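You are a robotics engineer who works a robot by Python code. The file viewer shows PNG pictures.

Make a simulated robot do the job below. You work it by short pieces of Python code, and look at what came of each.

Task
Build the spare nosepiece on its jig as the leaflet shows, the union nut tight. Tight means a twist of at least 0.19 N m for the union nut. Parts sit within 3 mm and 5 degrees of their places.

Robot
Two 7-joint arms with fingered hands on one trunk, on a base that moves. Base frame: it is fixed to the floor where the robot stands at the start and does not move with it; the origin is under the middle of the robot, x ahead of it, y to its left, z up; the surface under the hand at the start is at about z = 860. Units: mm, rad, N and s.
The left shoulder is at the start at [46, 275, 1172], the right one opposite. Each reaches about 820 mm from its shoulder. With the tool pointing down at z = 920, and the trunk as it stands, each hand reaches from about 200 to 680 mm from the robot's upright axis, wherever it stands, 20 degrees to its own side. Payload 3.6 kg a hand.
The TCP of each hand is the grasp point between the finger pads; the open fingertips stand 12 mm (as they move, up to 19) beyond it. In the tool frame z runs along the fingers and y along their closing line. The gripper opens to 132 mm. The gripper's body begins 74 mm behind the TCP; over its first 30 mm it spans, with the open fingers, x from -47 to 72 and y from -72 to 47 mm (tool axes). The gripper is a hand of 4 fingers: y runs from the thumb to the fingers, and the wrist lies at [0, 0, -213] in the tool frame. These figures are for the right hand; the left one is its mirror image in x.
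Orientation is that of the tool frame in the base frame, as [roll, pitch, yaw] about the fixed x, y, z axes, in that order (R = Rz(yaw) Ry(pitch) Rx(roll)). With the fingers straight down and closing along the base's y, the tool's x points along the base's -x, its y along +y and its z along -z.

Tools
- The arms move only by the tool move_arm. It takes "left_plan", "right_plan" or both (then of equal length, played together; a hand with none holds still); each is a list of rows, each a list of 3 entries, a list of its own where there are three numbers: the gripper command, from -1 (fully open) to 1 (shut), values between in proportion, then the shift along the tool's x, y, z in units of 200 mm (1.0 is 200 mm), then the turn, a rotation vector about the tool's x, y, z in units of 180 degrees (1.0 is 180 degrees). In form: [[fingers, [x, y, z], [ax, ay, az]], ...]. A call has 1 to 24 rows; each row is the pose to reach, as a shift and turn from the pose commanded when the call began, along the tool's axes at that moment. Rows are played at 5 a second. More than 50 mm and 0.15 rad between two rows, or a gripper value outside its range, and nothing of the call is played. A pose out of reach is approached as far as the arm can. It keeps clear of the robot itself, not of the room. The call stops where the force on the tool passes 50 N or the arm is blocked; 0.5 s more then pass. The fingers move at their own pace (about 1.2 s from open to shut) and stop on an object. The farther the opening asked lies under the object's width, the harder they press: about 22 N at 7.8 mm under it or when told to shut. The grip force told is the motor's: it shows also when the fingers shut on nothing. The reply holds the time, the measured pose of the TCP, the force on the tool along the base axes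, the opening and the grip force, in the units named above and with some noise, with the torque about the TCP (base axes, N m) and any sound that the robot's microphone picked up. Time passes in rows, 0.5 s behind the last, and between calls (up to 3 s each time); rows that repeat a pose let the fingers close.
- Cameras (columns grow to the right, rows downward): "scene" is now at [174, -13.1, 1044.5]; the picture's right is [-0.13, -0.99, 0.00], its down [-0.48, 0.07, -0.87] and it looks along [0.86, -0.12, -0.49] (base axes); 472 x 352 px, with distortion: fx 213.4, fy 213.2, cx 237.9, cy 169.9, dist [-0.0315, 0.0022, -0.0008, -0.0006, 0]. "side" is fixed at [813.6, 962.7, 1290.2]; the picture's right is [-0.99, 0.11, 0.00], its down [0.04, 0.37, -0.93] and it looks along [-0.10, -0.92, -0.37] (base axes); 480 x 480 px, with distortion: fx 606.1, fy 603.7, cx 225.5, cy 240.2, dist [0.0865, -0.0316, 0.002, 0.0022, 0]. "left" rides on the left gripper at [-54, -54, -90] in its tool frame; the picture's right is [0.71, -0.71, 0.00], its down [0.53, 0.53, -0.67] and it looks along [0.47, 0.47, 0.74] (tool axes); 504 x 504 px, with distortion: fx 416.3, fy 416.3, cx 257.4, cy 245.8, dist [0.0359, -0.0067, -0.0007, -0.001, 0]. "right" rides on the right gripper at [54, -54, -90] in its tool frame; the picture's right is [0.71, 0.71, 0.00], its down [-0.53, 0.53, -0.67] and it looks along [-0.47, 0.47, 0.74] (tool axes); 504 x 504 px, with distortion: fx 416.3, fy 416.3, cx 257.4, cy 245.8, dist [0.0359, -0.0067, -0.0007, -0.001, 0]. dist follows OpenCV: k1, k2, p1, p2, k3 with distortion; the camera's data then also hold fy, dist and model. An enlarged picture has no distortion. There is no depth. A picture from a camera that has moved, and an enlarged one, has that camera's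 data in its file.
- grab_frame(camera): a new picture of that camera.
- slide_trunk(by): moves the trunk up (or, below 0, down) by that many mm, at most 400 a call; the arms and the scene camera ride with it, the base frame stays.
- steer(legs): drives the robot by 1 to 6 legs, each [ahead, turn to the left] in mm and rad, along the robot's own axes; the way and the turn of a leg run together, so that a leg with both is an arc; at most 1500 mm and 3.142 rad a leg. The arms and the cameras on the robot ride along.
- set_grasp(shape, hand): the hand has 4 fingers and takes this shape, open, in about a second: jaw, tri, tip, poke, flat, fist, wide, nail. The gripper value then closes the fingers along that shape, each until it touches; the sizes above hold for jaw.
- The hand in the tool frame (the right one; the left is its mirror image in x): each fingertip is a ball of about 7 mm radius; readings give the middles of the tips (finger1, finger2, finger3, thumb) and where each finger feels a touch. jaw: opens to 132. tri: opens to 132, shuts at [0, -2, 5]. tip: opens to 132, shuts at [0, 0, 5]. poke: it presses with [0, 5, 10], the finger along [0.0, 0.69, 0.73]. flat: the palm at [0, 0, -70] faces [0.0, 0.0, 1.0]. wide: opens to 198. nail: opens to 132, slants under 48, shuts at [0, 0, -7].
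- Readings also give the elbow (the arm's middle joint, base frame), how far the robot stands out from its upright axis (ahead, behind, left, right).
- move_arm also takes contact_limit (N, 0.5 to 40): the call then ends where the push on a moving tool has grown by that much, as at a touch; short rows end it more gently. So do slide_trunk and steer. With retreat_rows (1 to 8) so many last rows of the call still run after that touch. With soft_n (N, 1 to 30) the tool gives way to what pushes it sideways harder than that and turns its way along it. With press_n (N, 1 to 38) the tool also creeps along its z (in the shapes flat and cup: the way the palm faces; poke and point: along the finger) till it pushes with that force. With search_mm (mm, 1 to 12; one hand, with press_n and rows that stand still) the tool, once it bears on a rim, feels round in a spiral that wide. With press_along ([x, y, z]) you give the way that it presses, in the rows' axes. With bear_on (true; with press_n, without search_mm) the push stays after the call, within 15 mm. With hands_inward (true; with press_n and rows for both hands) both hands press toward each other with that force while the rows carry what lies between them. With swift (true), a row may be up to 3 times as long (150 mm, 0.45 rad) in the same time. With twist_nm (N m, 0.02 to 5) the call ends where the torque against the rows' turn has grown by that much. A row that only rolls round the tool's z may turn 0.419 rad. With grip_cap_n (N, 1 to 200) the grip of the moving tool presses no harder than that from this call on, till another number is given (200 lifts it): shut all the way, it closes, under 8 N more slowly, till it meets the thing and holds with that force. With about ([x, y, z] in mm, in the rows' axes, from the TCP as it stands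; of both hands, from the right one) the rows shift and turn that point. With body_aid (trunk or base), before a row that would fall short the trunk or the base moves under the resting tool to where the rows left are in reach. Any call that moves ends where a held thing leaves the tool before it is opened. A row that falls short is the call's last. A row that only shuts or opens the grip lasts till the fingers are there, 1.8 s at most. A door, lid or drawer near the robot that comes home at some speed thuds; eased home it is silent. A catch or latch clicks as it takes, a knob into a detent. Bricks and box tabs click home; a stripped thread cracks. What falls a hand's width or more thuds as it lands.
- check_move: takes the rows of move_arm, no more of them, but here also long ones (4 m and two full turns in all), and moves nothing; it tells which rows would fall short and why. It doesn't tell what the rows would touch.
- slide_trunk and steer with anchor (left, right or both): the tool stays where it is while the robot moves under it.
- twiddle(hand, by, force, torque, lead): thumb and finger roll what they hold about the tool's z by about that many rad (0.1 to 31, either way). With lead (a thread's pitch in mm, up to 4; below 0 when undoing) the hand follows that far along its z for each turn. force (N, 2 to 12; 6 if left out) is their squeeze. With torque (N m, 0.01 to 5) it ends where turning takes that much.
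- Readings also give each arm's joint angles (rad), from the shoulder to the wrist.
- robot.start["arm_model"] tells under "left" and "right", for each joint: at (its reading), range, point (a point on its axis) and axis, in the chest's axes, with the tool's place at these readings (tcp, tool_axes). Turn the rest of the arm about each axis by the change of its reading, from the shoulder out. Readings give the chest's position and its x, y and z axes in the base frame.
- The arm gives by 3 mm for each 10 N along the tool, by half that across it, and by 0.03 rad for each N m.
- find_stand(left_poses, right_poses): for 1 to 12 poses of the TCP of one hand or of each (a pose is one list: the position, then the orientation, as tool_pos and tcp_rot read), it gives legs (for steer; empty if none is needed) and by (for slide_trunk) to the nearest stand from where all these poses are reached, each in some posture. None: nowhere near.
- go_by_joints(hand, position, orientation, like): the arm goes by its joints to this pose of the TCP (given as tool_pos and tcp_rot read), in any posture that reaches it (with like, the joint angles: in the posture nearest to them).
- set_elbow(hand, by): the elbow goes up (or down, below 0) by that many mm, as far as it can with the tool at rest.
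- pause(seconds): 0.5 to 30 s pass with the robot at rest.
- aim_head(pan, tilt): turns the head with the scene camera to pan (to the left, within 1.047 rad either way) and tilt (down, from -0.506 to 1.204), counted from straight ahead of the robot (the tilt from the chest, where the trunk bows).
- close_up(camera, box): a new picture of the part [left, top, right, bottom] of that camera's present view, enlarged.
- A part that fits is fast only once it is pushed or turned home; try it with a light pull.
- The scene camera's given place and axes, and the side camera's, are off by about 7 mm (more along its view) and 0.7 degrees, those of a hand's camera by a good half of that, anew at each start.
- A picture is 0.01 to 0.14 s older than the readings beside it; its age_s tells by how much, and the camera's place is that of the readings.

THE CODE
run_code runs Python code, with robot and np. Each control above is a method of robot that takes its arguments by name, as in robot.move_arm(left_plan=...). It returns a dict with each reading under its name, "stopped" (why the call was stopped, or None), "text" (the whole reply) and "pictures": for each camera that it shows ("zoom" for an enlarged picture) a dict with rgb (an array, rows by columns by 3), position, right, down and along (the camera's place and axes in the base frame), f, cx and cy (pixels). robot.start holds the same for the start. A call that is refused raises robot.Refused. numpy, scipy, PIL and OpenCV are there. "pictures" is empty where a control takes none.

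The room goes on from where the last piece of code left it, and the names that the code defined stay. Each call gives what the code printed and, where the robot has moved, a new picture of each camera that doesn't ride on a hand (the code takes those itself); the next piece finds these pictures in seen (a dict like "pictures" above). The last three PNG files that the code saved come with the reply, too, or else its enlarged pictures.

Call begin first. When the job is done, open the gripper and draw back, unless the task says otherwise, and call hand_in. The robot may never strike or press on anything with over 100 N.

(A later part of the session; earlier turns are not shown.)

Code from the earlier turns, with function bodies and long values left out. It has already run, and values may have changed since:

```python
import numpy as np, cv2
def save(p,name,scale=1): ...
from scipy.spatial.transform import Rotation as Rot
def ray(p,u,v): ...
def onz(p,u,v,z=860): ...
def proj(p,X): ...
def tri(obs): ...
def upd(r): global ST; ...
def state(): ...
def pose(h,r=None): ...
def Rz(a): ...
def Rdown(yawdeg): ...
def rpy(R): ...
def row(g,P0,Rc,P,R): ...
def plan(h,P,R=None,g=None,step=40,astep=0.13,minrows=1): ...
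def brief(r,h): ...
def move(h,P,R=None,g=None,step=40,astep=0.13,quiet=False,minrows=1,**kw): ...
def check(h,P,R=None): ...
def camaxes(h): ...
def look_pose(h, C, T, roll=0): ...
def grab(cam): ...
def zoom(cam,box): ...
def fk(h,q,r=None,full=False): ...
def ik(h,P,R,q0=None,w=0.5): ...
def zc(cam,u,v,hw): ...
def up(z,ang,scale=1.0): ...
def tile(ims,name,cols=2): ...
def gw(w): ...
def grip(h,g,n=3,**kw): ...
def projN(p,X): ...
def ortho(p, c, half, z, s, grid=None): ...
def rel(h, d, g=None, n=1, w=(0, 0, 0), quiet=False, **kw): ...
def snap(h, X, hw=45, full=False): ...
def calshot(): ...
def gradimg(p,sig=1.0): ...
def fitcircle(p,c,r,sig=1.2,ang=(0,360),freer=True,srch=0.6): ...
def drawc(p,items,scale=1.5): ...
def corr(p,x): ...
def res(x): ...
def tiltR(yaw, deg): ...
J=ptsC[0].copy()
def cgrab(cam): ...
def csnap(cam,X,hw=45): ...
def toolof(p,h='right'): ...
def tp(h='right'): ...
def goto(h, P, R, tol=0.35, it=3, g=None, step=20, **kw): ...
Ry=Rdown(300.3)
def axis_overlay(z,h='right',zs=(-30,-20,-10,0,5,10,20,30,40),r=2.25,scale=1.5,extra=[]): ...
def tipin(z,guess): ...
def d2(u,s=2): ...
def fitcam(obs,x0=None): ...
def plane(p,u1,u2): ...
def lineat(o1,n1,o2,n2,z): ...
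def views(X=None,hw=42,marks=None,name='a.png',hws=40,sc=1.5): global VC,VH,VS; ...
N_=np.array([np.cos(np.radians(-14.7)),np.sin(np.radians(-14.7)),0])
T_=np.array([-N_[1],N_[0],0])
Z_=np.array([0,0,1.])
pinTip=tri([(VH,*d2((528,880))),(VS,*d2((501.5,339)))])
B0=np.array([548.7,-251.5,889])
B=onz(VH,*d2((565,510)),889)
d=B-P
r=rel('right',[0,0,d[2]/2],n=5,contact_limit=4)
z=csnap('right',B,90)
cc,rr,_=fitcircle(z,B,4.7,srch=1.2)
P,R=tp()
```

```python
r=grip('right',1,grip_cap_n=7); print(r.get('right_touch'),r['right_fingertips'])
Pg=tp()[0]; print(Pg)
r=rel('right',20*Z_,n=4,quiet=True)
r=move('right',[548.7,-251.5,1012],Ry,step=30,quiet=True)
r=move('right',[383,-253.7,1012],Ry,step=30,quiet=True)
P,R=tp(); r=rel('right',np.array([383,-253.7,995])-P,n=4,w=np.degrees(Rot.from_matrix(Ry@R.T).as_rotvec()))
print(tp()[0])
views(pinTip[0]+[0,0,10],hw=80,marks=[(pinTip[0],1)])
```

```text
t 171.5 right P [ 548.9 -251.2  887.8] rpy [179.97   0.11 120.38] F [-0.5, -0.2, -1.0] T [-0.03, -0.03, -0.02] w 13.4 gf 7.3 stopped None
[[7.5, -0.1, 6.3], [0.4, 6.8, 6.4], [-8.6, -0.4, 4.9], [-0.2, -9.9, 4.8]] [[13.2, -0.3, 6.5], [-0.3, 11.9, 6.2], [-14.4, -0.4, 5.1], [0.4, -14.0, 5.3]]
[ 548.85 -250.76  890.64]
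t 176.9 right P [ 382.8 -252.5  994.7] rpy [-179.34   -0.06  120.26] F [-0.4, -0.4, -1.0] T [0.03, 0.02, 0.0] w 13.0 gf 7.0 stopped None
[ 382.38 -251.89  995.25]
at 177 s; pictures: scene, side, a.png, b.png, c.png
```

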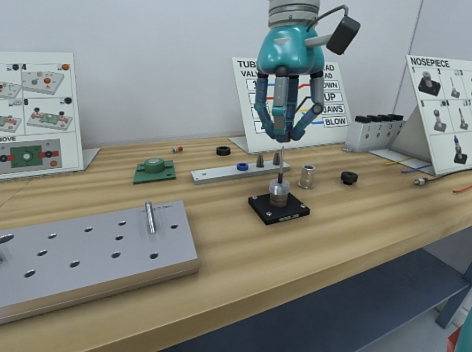

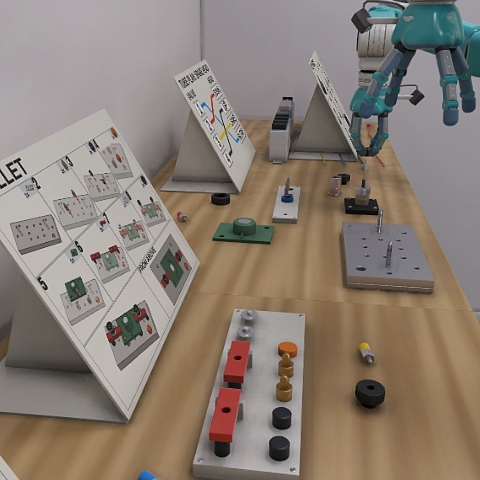

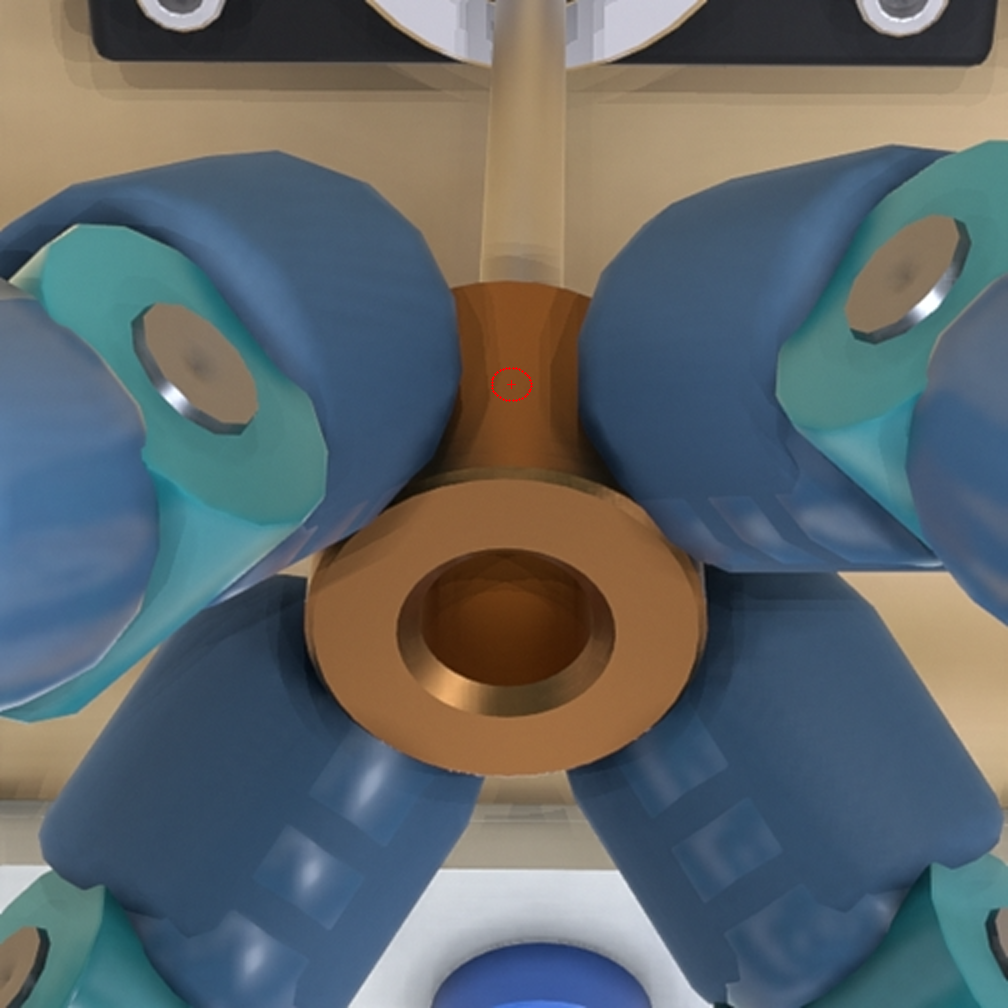

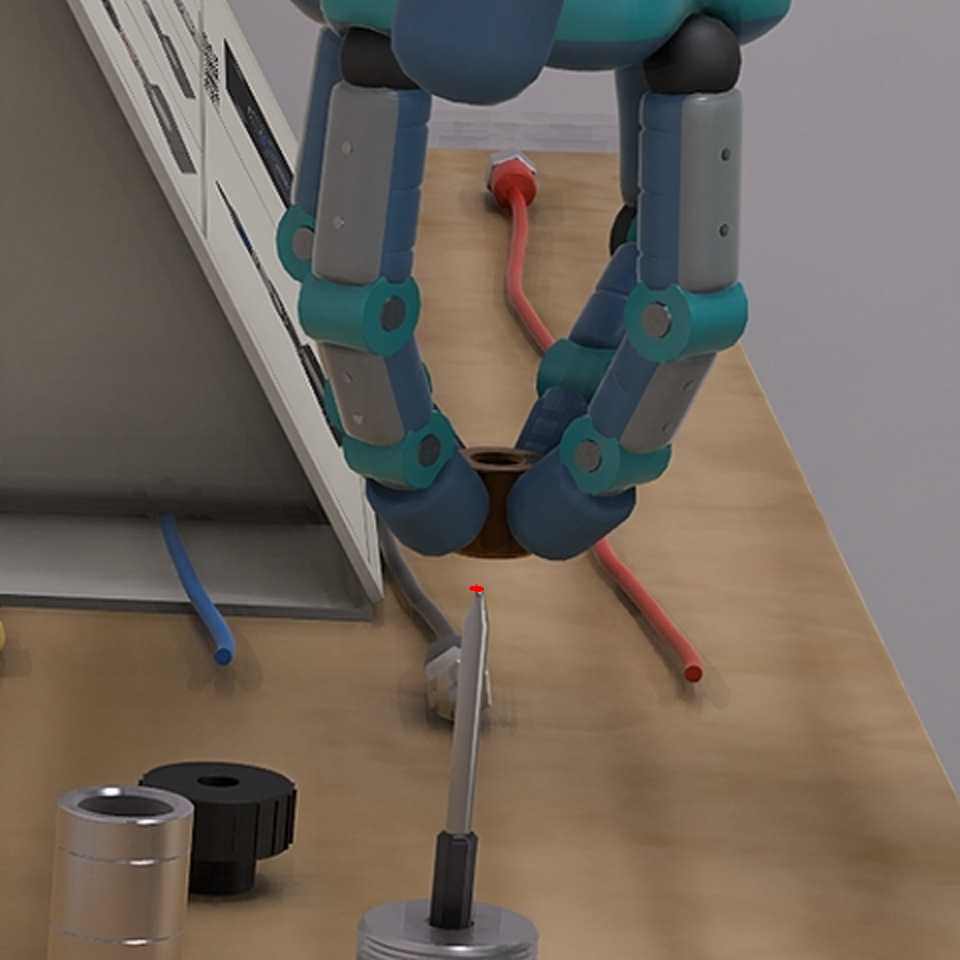

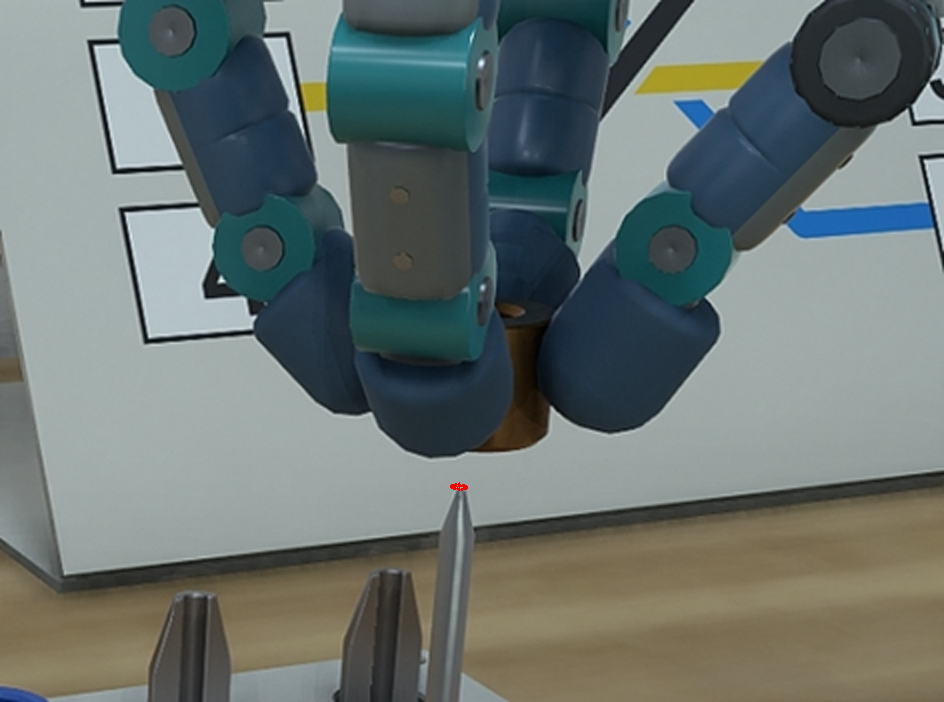

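```python
print(tri([(VH,*d2((506,632))),(VS,*d2((497,458)))]))
print(tri([(VC,*d2((460,488))),(VS,*d2((479,590)))]))
Bt=tri([(VH,*d2((506,632))),(VS,*d2((497,458)))])[0]
mk=[(Bt,8.65),(Bt,4.7),(Bt-[0,0,16],8.65),(np.r_[pinTip[0][:2],Bt[2]],1,(0,255,0)),(J,4.5)]
save(drawc(VH,mk,2),'a.png'); save(drawc(VS,mk,2),'b.png'); save(drawc(VC,mk,2),'c.png')
```

```text
(array([ 381.02, -253.  ,  996.26]), [0.49, 0.49])
(array([ 382.52, -253.45,  973.  ]), [0.1, 0.1])
at 177 s; pictures: a.png, b.png, c.png
```

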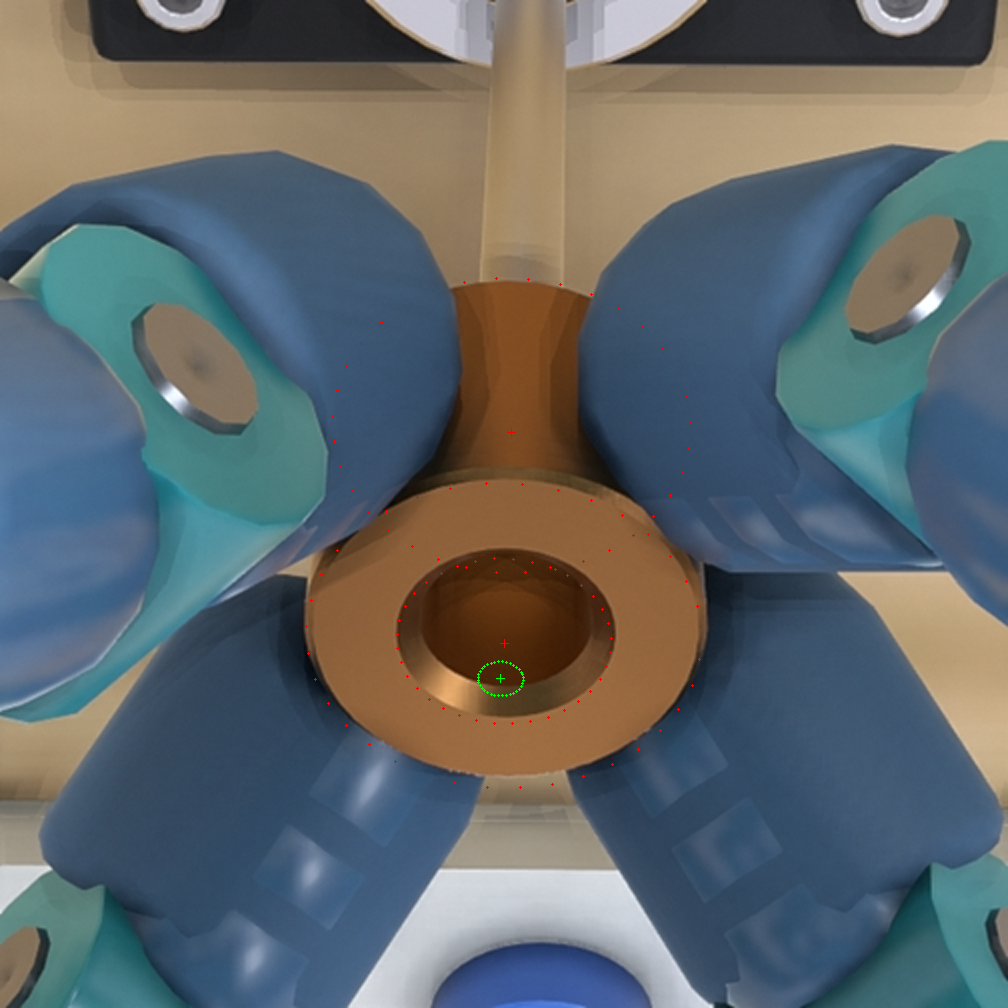

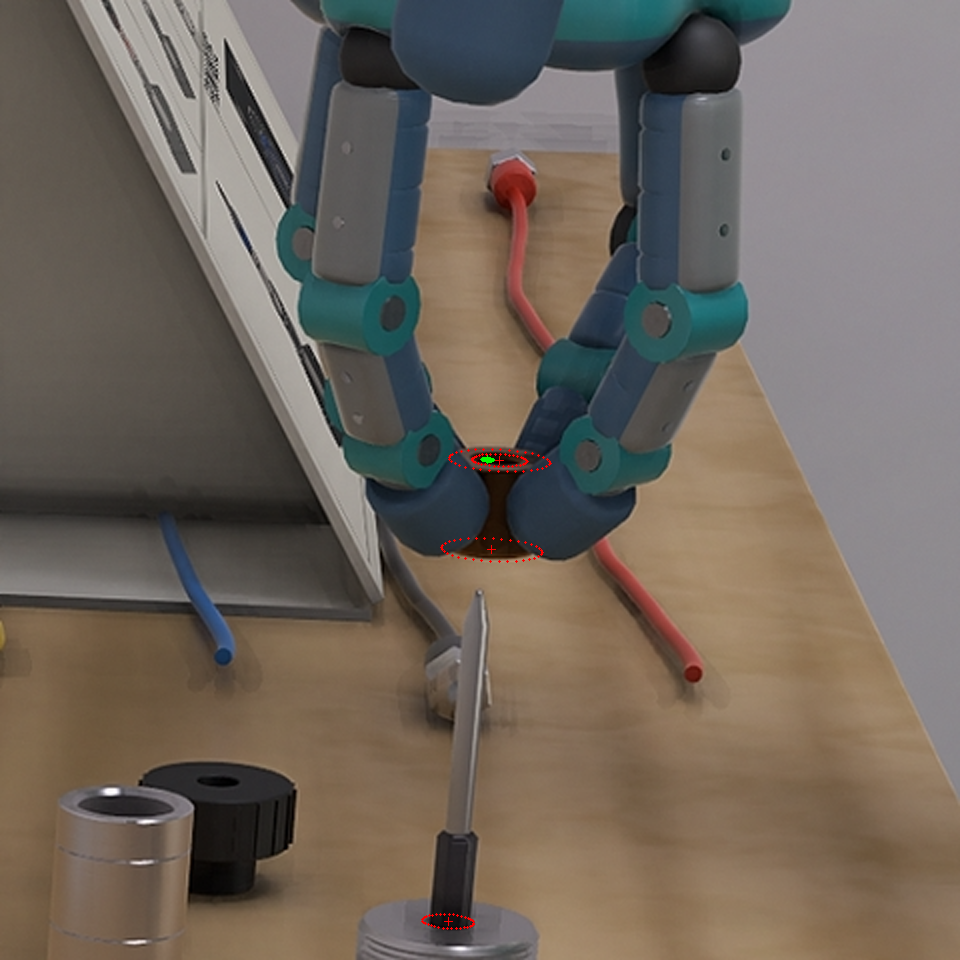

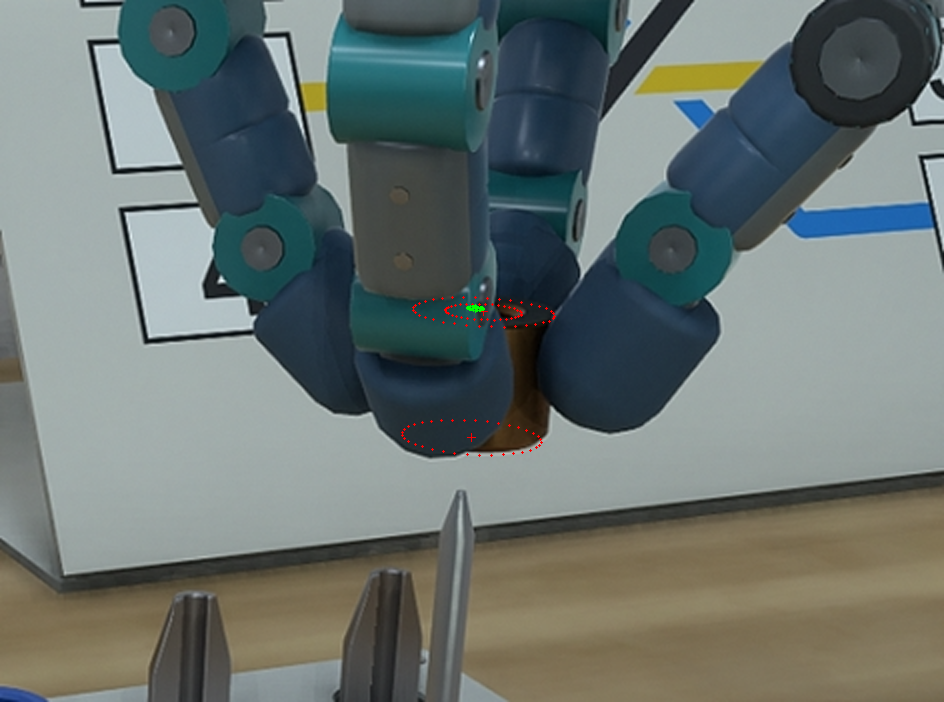

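```python
r=rel('right',1.4*N_+0.4*T_-3*Z_,n=2,w=(-0.4,0.4,0),quiet=True)
r=rel('right',-45*Z_,n=18,contact_limit=2.5)
print(tp()[0])
views(J+[0,0,22],hw=80,marks=[])
```

```text
t 181.6 right P [ 385.4 -251.4  945.8] rpy [-178.99    0.23  120.26] F [-0.7, 0.0, -0.5] T [0.03, -0.03, 0.01] w 13.1 gf 6.5 stopped None
[ 383.72 -252.59  946.46]
at 182 s; pictures: scene, side, a.png, b.png, c.png
```

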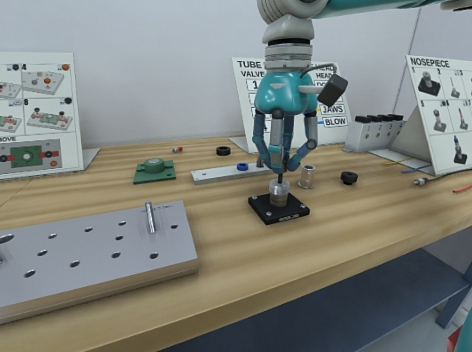

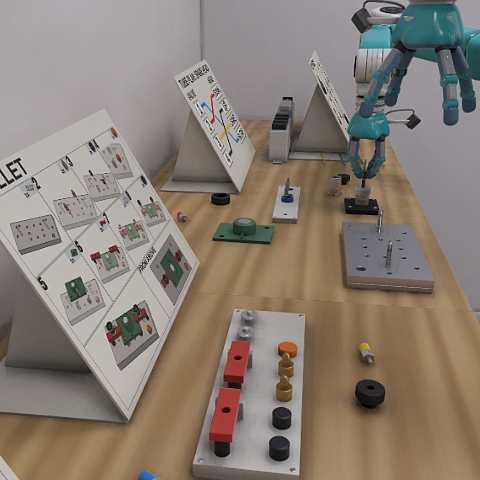

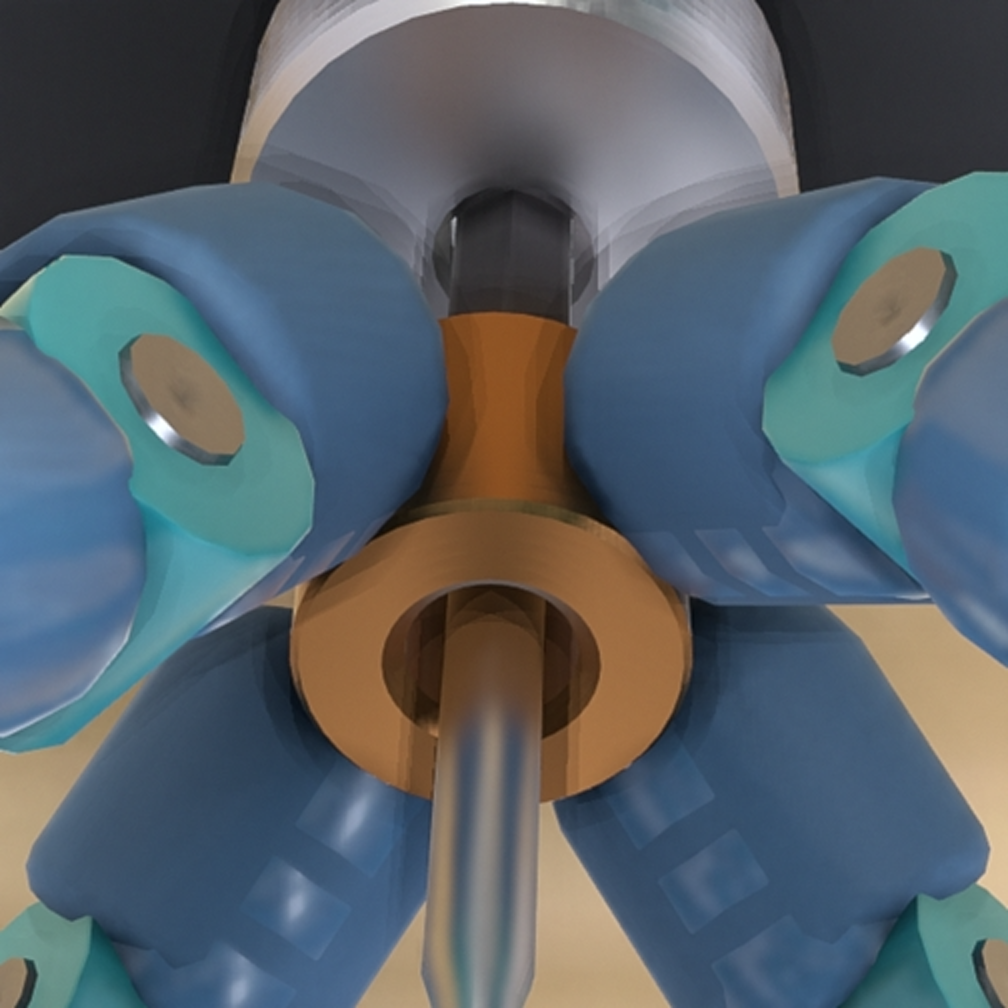

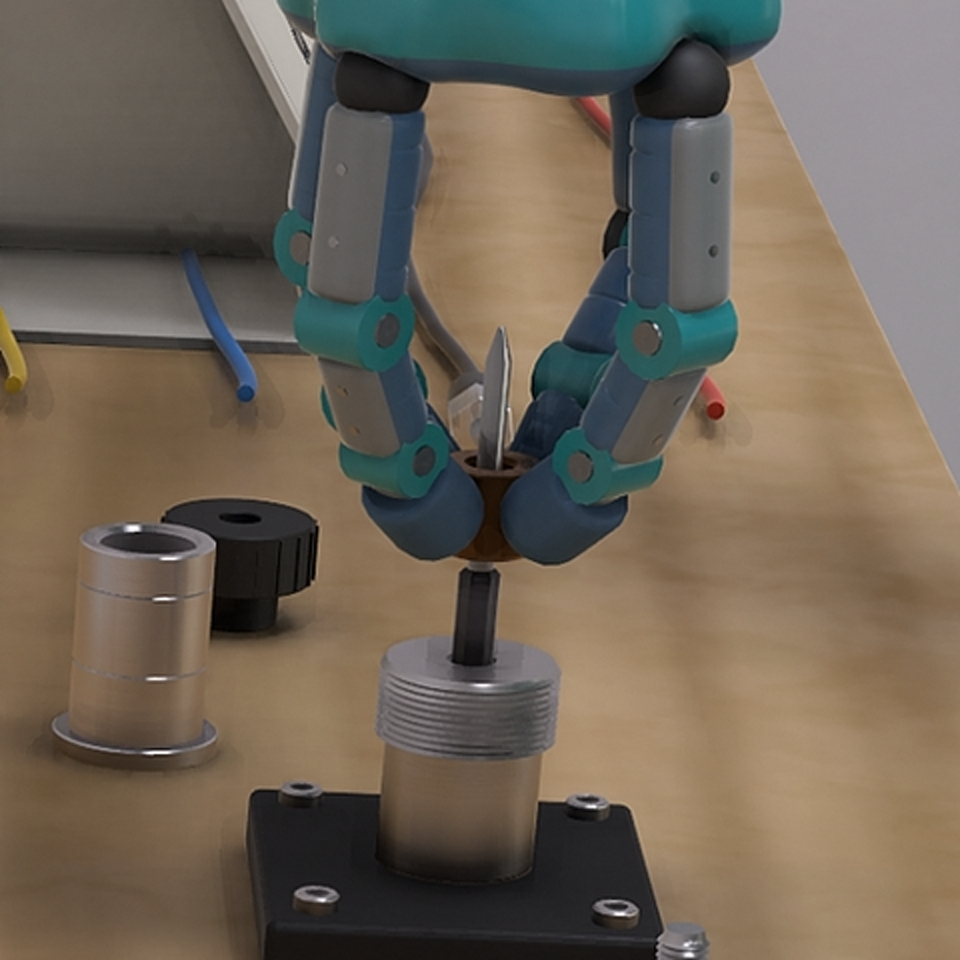

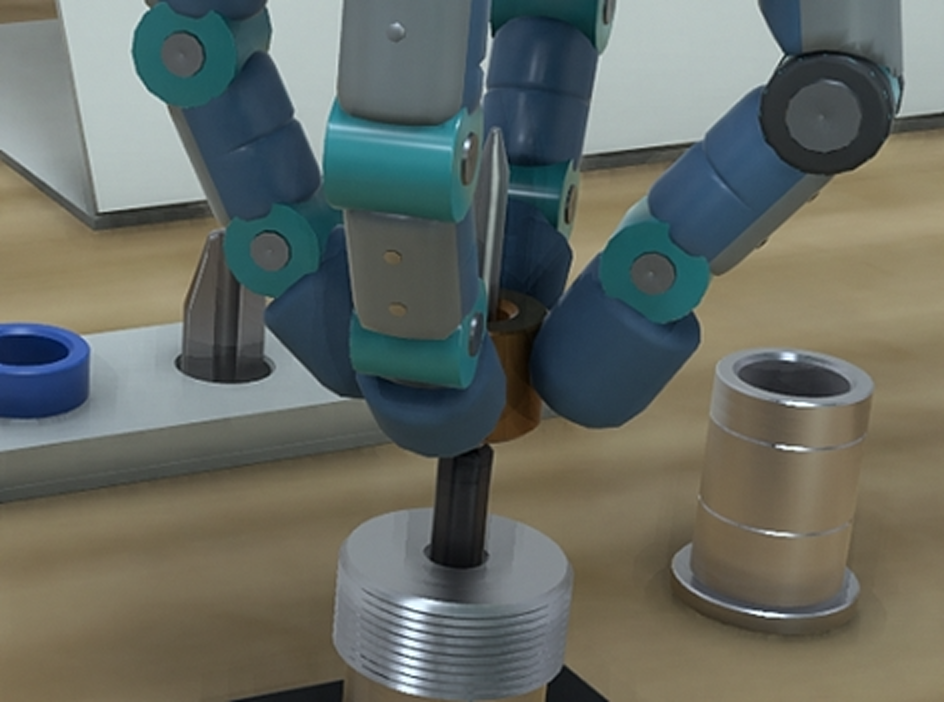

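```python
r=rel('right',-24*Z_,n=22,contact_limit=3)
r=state(); print(r['right_mean force'],tp()[0])
views(J+[0,0,12],hw=80,marks=[])
```

```text
t 186.4 right P [ 384.6 -252.   924.7] rpy [-178.99    0.23  120.26] F [-0.3, 1.0, 2.2] T [0.02, 0.01, 0.0] w 13.6 gf 6.8 stopped stopped in row 21 (right hand): the force on the tool changed by as much as was asked; the commanded pose now lies on the row's line, as far along as the tool got
[0.08, 0.86, 2.06] [ 384.22 -253.09  927.42]
at 187 s; pictures: scene, side, a.png, b.png, c.png
```

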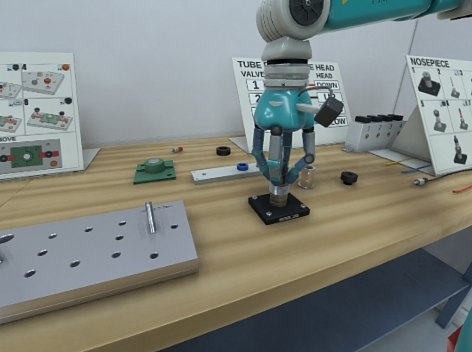

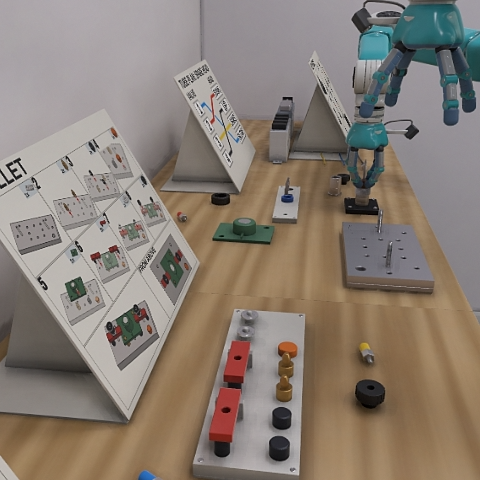

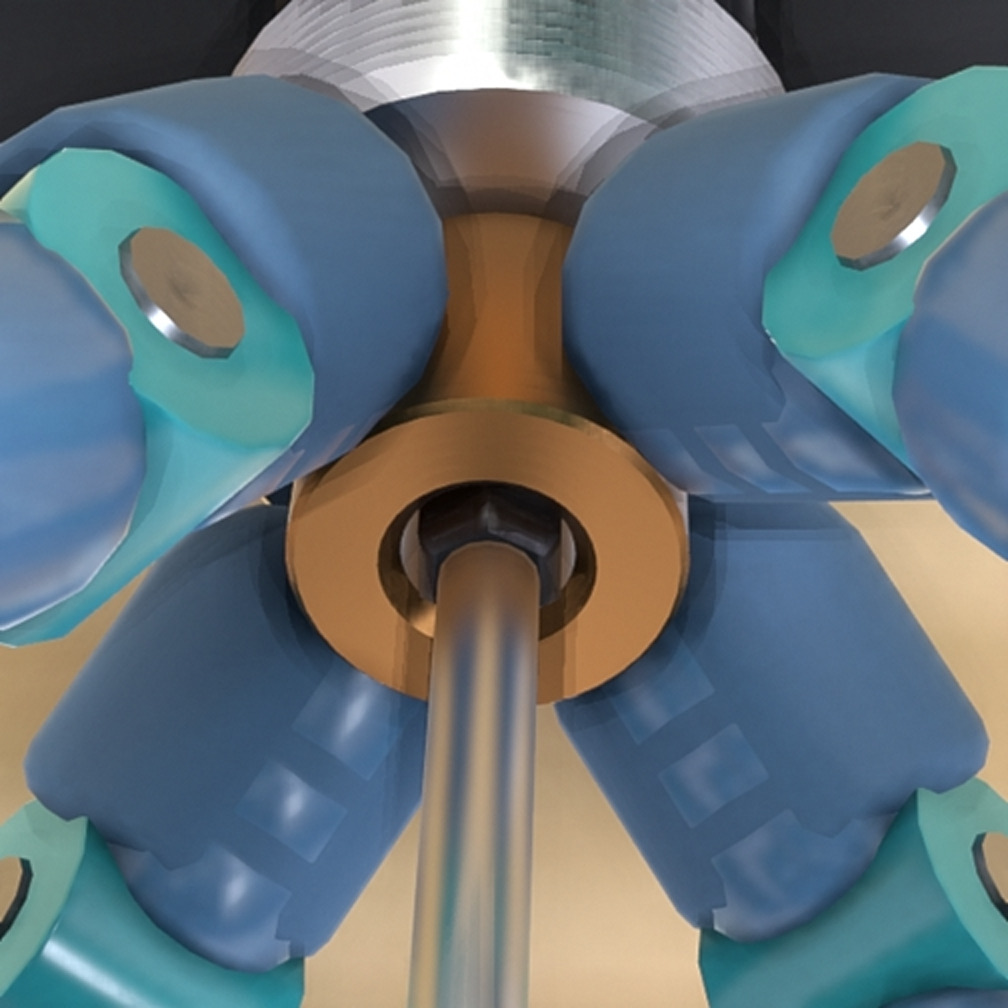

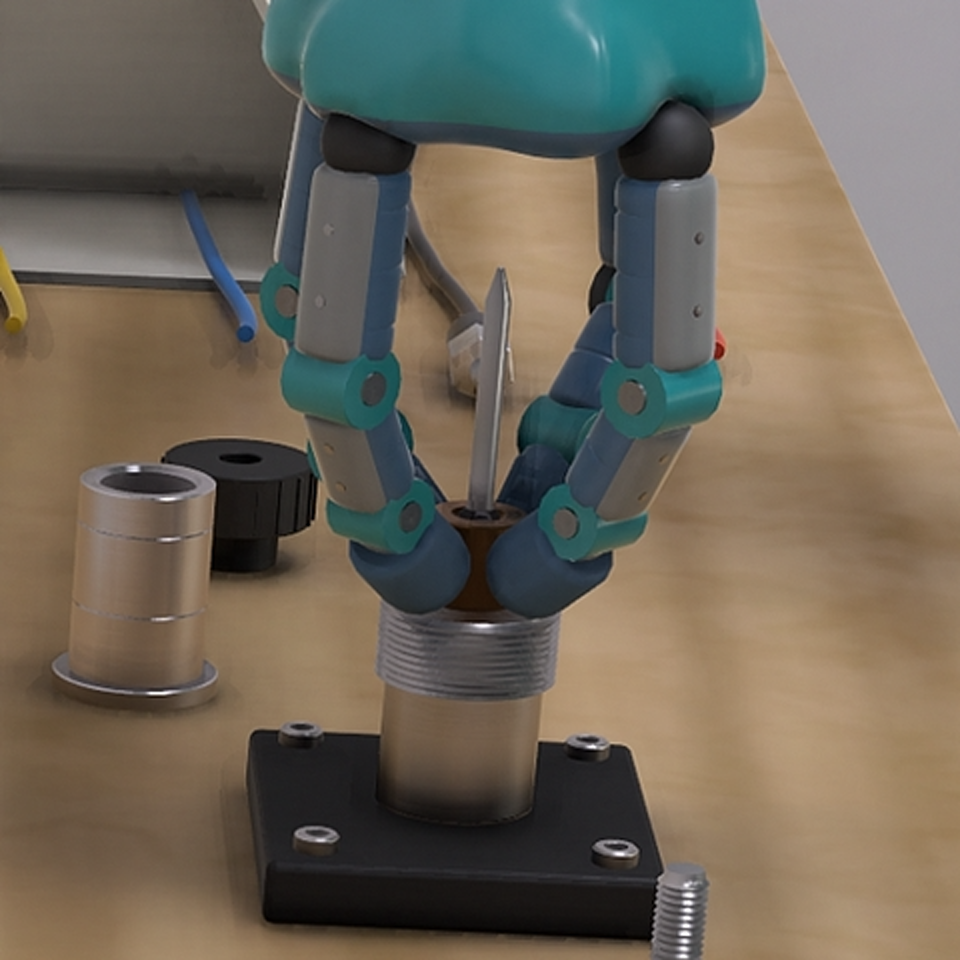

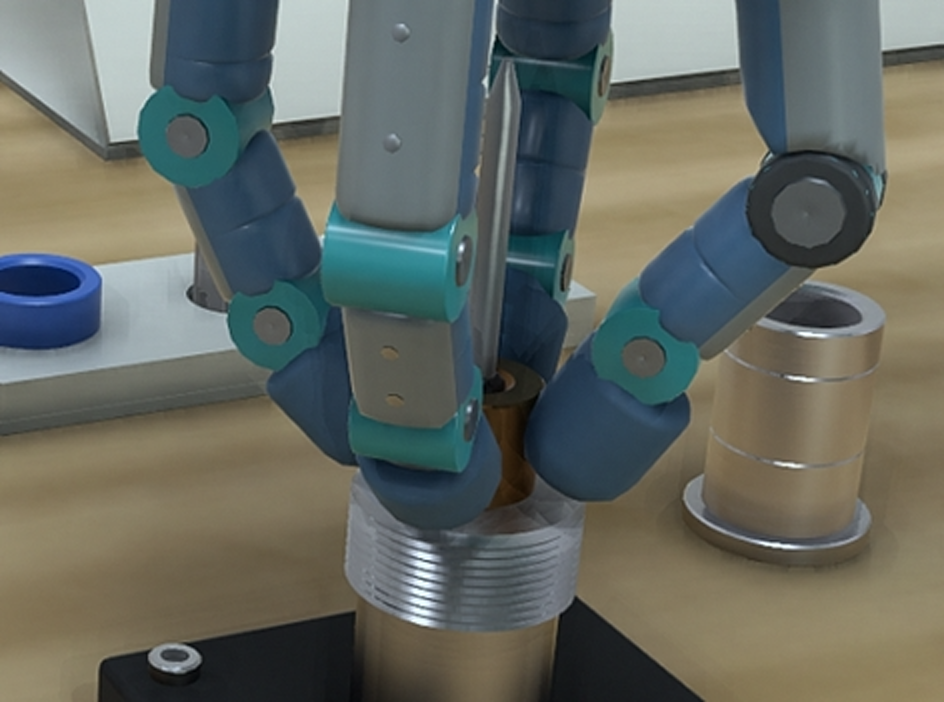

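```python
r=grip('right',gw(40))
r=rel('right',80*Z_,n=6,quiet=True)
r=move('right',[411.3,-364.6,1005],Ry,g=gw(46),step=30,quiet=True)
r=move('right',[411.3,-364.6,935],Ry,step=20)
S0=np.array([411.3,-364.6,901])
views(S0,hw=80,marks=[(S0,12.5),(S0-[0,0,40],14.5)])
print(r['right_joint angles'])
```

```text
t 188.4 right P [ 384.6 -251.9  924.4] rpy [-178.99    0.23  120.26] F [-0.4, 0.4, -0.1] T [0.04, 0.02, 0.02] w 38.4 gf 0.2 stopped None
t 192.5 right P [ 410.7 -364.2  935.3] rpy [179.97   0.11 120.32] F [1.0, 0.2, -1.2] T [-0.03, 0.02, 0.0] w 43.8 gf 0.0 stopped None
[1.091, 1.765, -1.234, 2.161, -1.471, 1.271, -2.883]
at 193 s; pictures: scene, side, a.png, b.png, c.png
```

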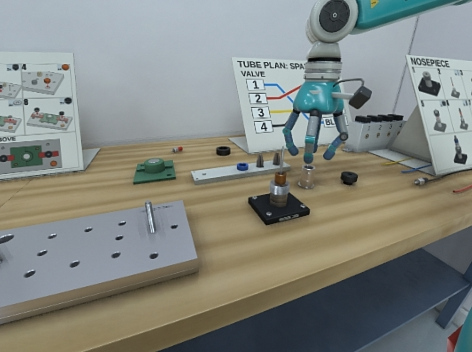

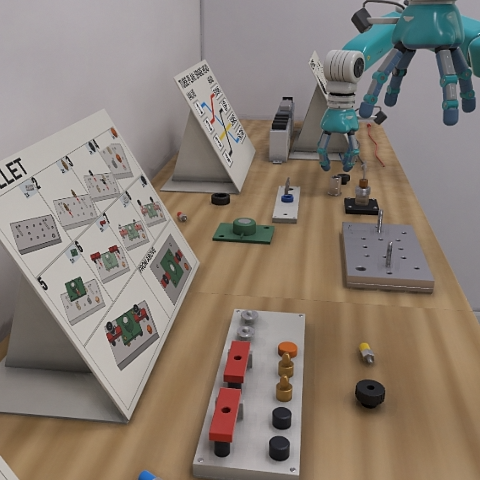

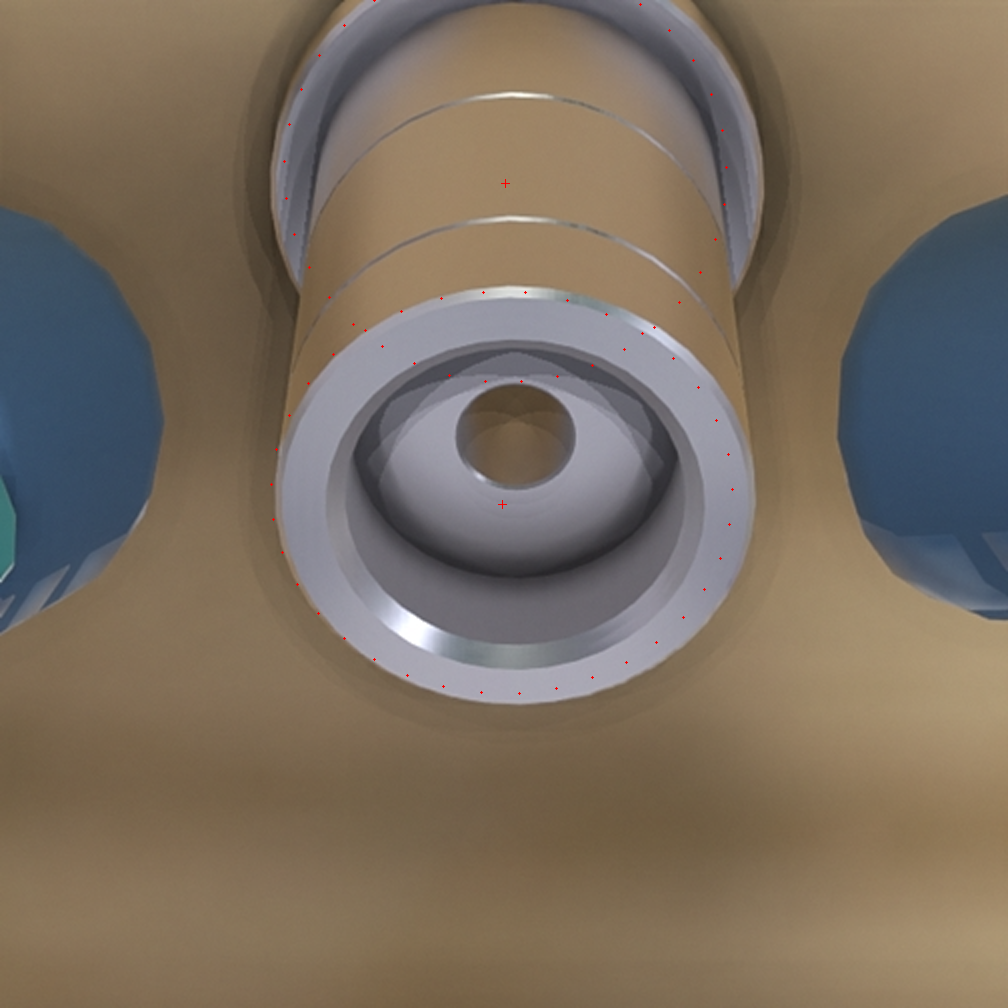

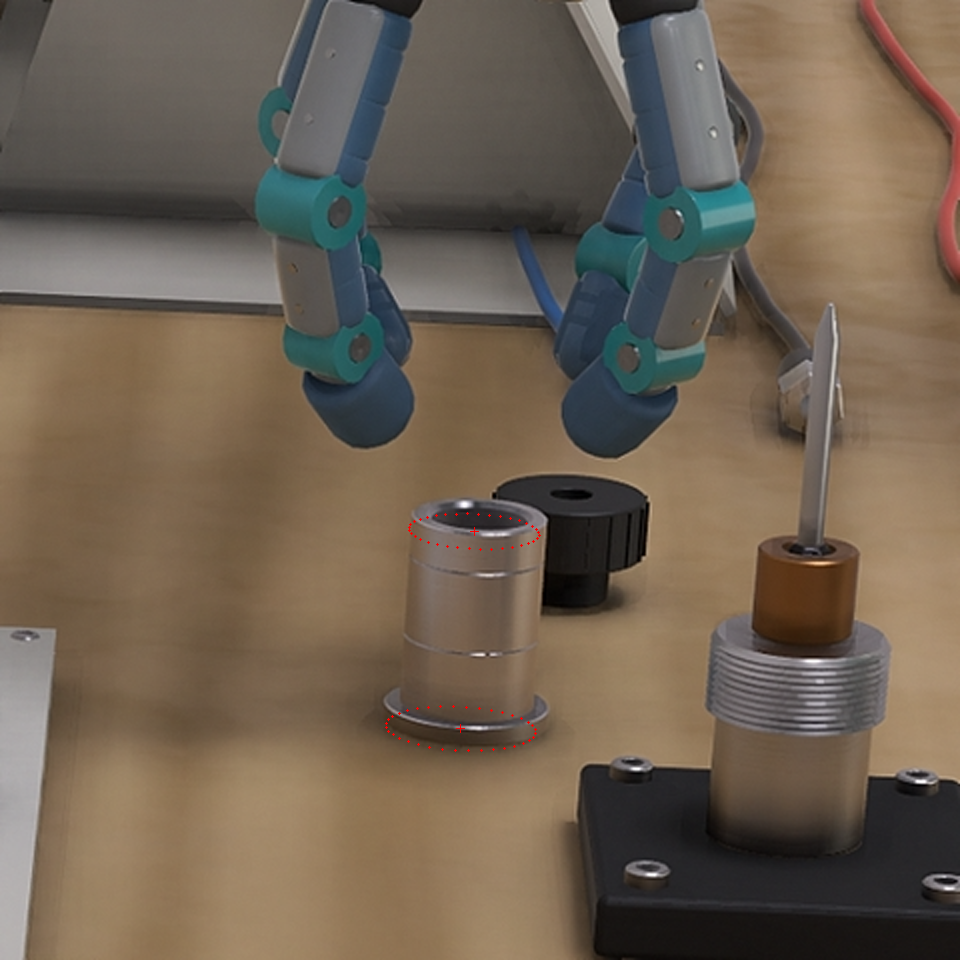

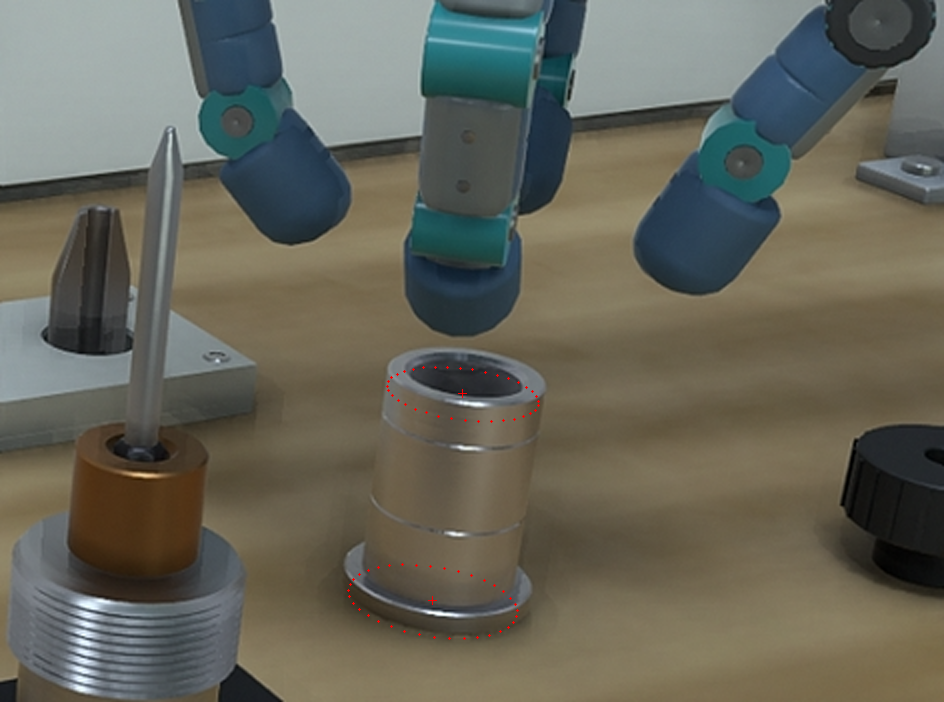

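```python
St=tri([(VH,*d2((516,511))),(VS,*d2((480,517)))]);print(St, tri([(VC,*d2((467,376))),(VS,*d2((480,517)))]))
St=St[0]; P,R=tp(); d=St-P; d[2]=896-P[2]; print(d)
r=rel('right',d,n=8,contact_limit=4)
z=csnap('right',St,90); P,R=tp()
im1=axis_overlay(z,zs=(P[2]-St[2],),r=12.5,scale=1.3)
r=grip('right',1,grip_cap_n=9); print(r.get('right_touch'),r['right_fingertips'])
Pg=tp()[0]; print(Pg)
r=rel('right',20*Z_,n=4,quiet=True)
P,R=tp(); z=csnap('right',P+R@[0,0,5],110); im2=axis_overlay(z,zs=(-7.5,34),r=12.5,scale=1.3)
tile([im1,im2],'a.png')
```

```text
(array([ 410.36, -363.58,  903.95]), [0.17, 0.17]) (array([ 410.46, -364.01,  904.26]), [0.32, 0.32])
[ -1.01   0.98 -40.11]
t 194.6 right P [ 410.9 -364.1  895.4] rpy [179.97   0.11 120.32] F [-0.7, -0.1, -0.7] T [-0.02, -0.01, 0.06] w 43.8 gf 0.1 stopped None
t 196.3 right P [ 411.  -364.1  895.5] rpy [179.85   0.11 120.32] F [-0.9, -0.7, 0.2] T [0.0, -0.01, 0.0] w 21.5 gf 9.2 stopped None
[[13.4, 1.8, 4.9], [-1.1, 13.4, 5.3], [-12.9, -0.3, 5.0], [1.1, -11.6, 5.2]] [[17.0, 0.4, 4.3], [-0.2, 17.0, 5.6], [-17.5, 0.5, 4.9], [0.3, -15.7, 5.4]]
[ 411.31 -363.19  895.28]
at 197 s; pictures: scene, side, a.png
```

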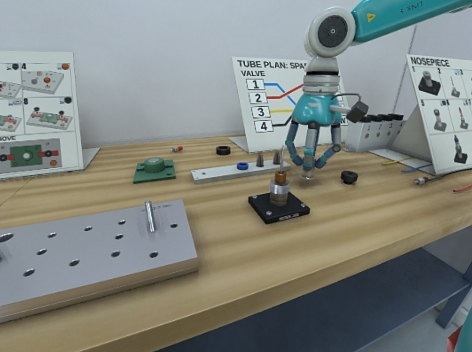

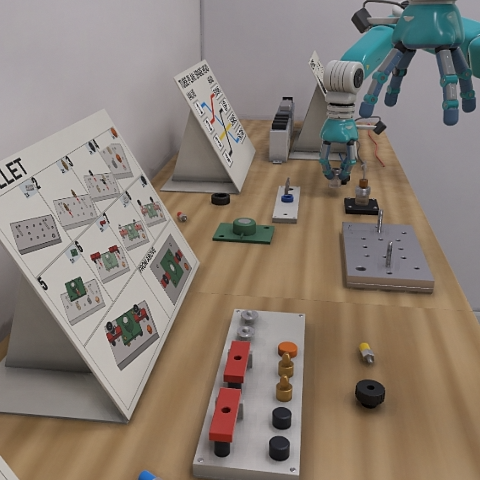

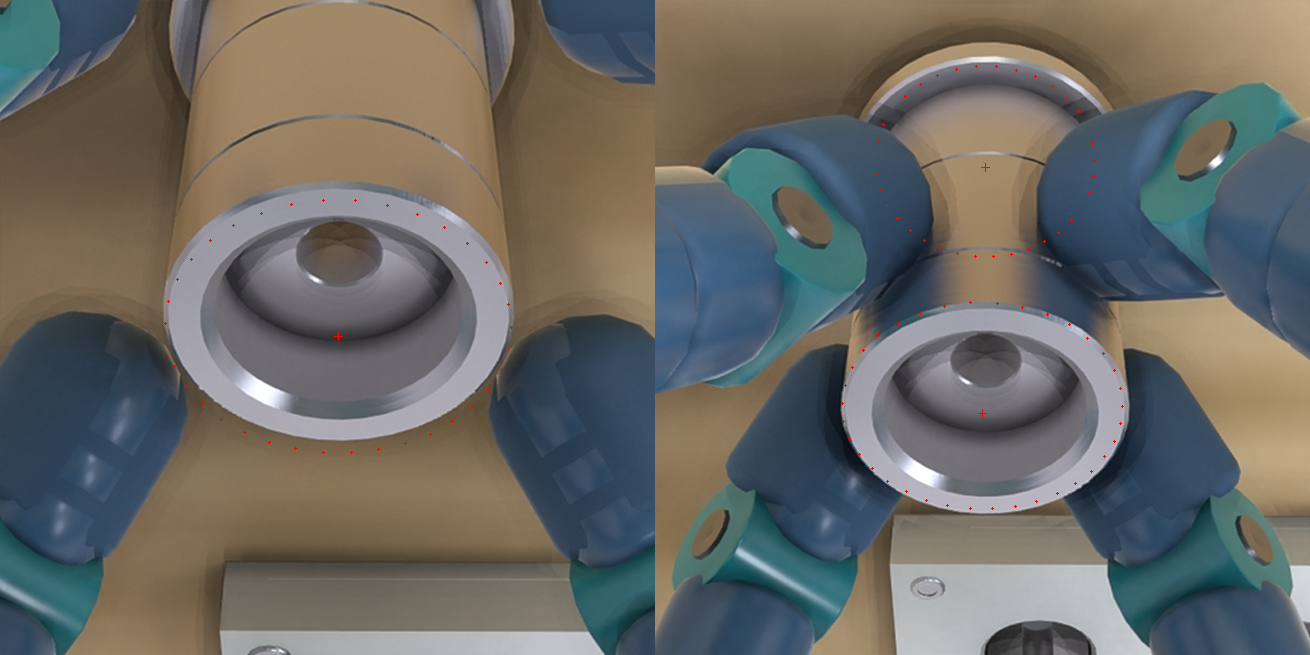

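```python
r=move('right',[411,-364,1030],Ry,step=30,quiet=True)
r=move('right',[383,-253.7,1030],Ry,step=25,quiet=True)
P,R=tp(); r=rel('right',np.array([383,-253.7,1000])-P,n=10,w=np.degrees(Rot.from_matrix(Ry@R.T).as_rotvec()),contact_limit=2.5)
P,R=tp(); print(P)
ax_=lambda z: np.array([J[0],J[1],z])
views(ax_(975),hw=110,marks=[(ax_(P[2]+7.5),12.5),(ax_(P[2]-33.5),15.2),(J,4.5),(ax_(928),8.65)])
```

```text
t 202.4 right P [ 382.2 -254.1  999.1] rpy [-179.79    0.11  120.21] F [0.1, 0.6, 0.2] T [0.03, 0.0, 0.03] w 20.1 gf 8.9 stopped None
[ 381.73 -252.97 1000.37]
at 202 s; pictures: scene, side, a.png, b.png, c.png
```

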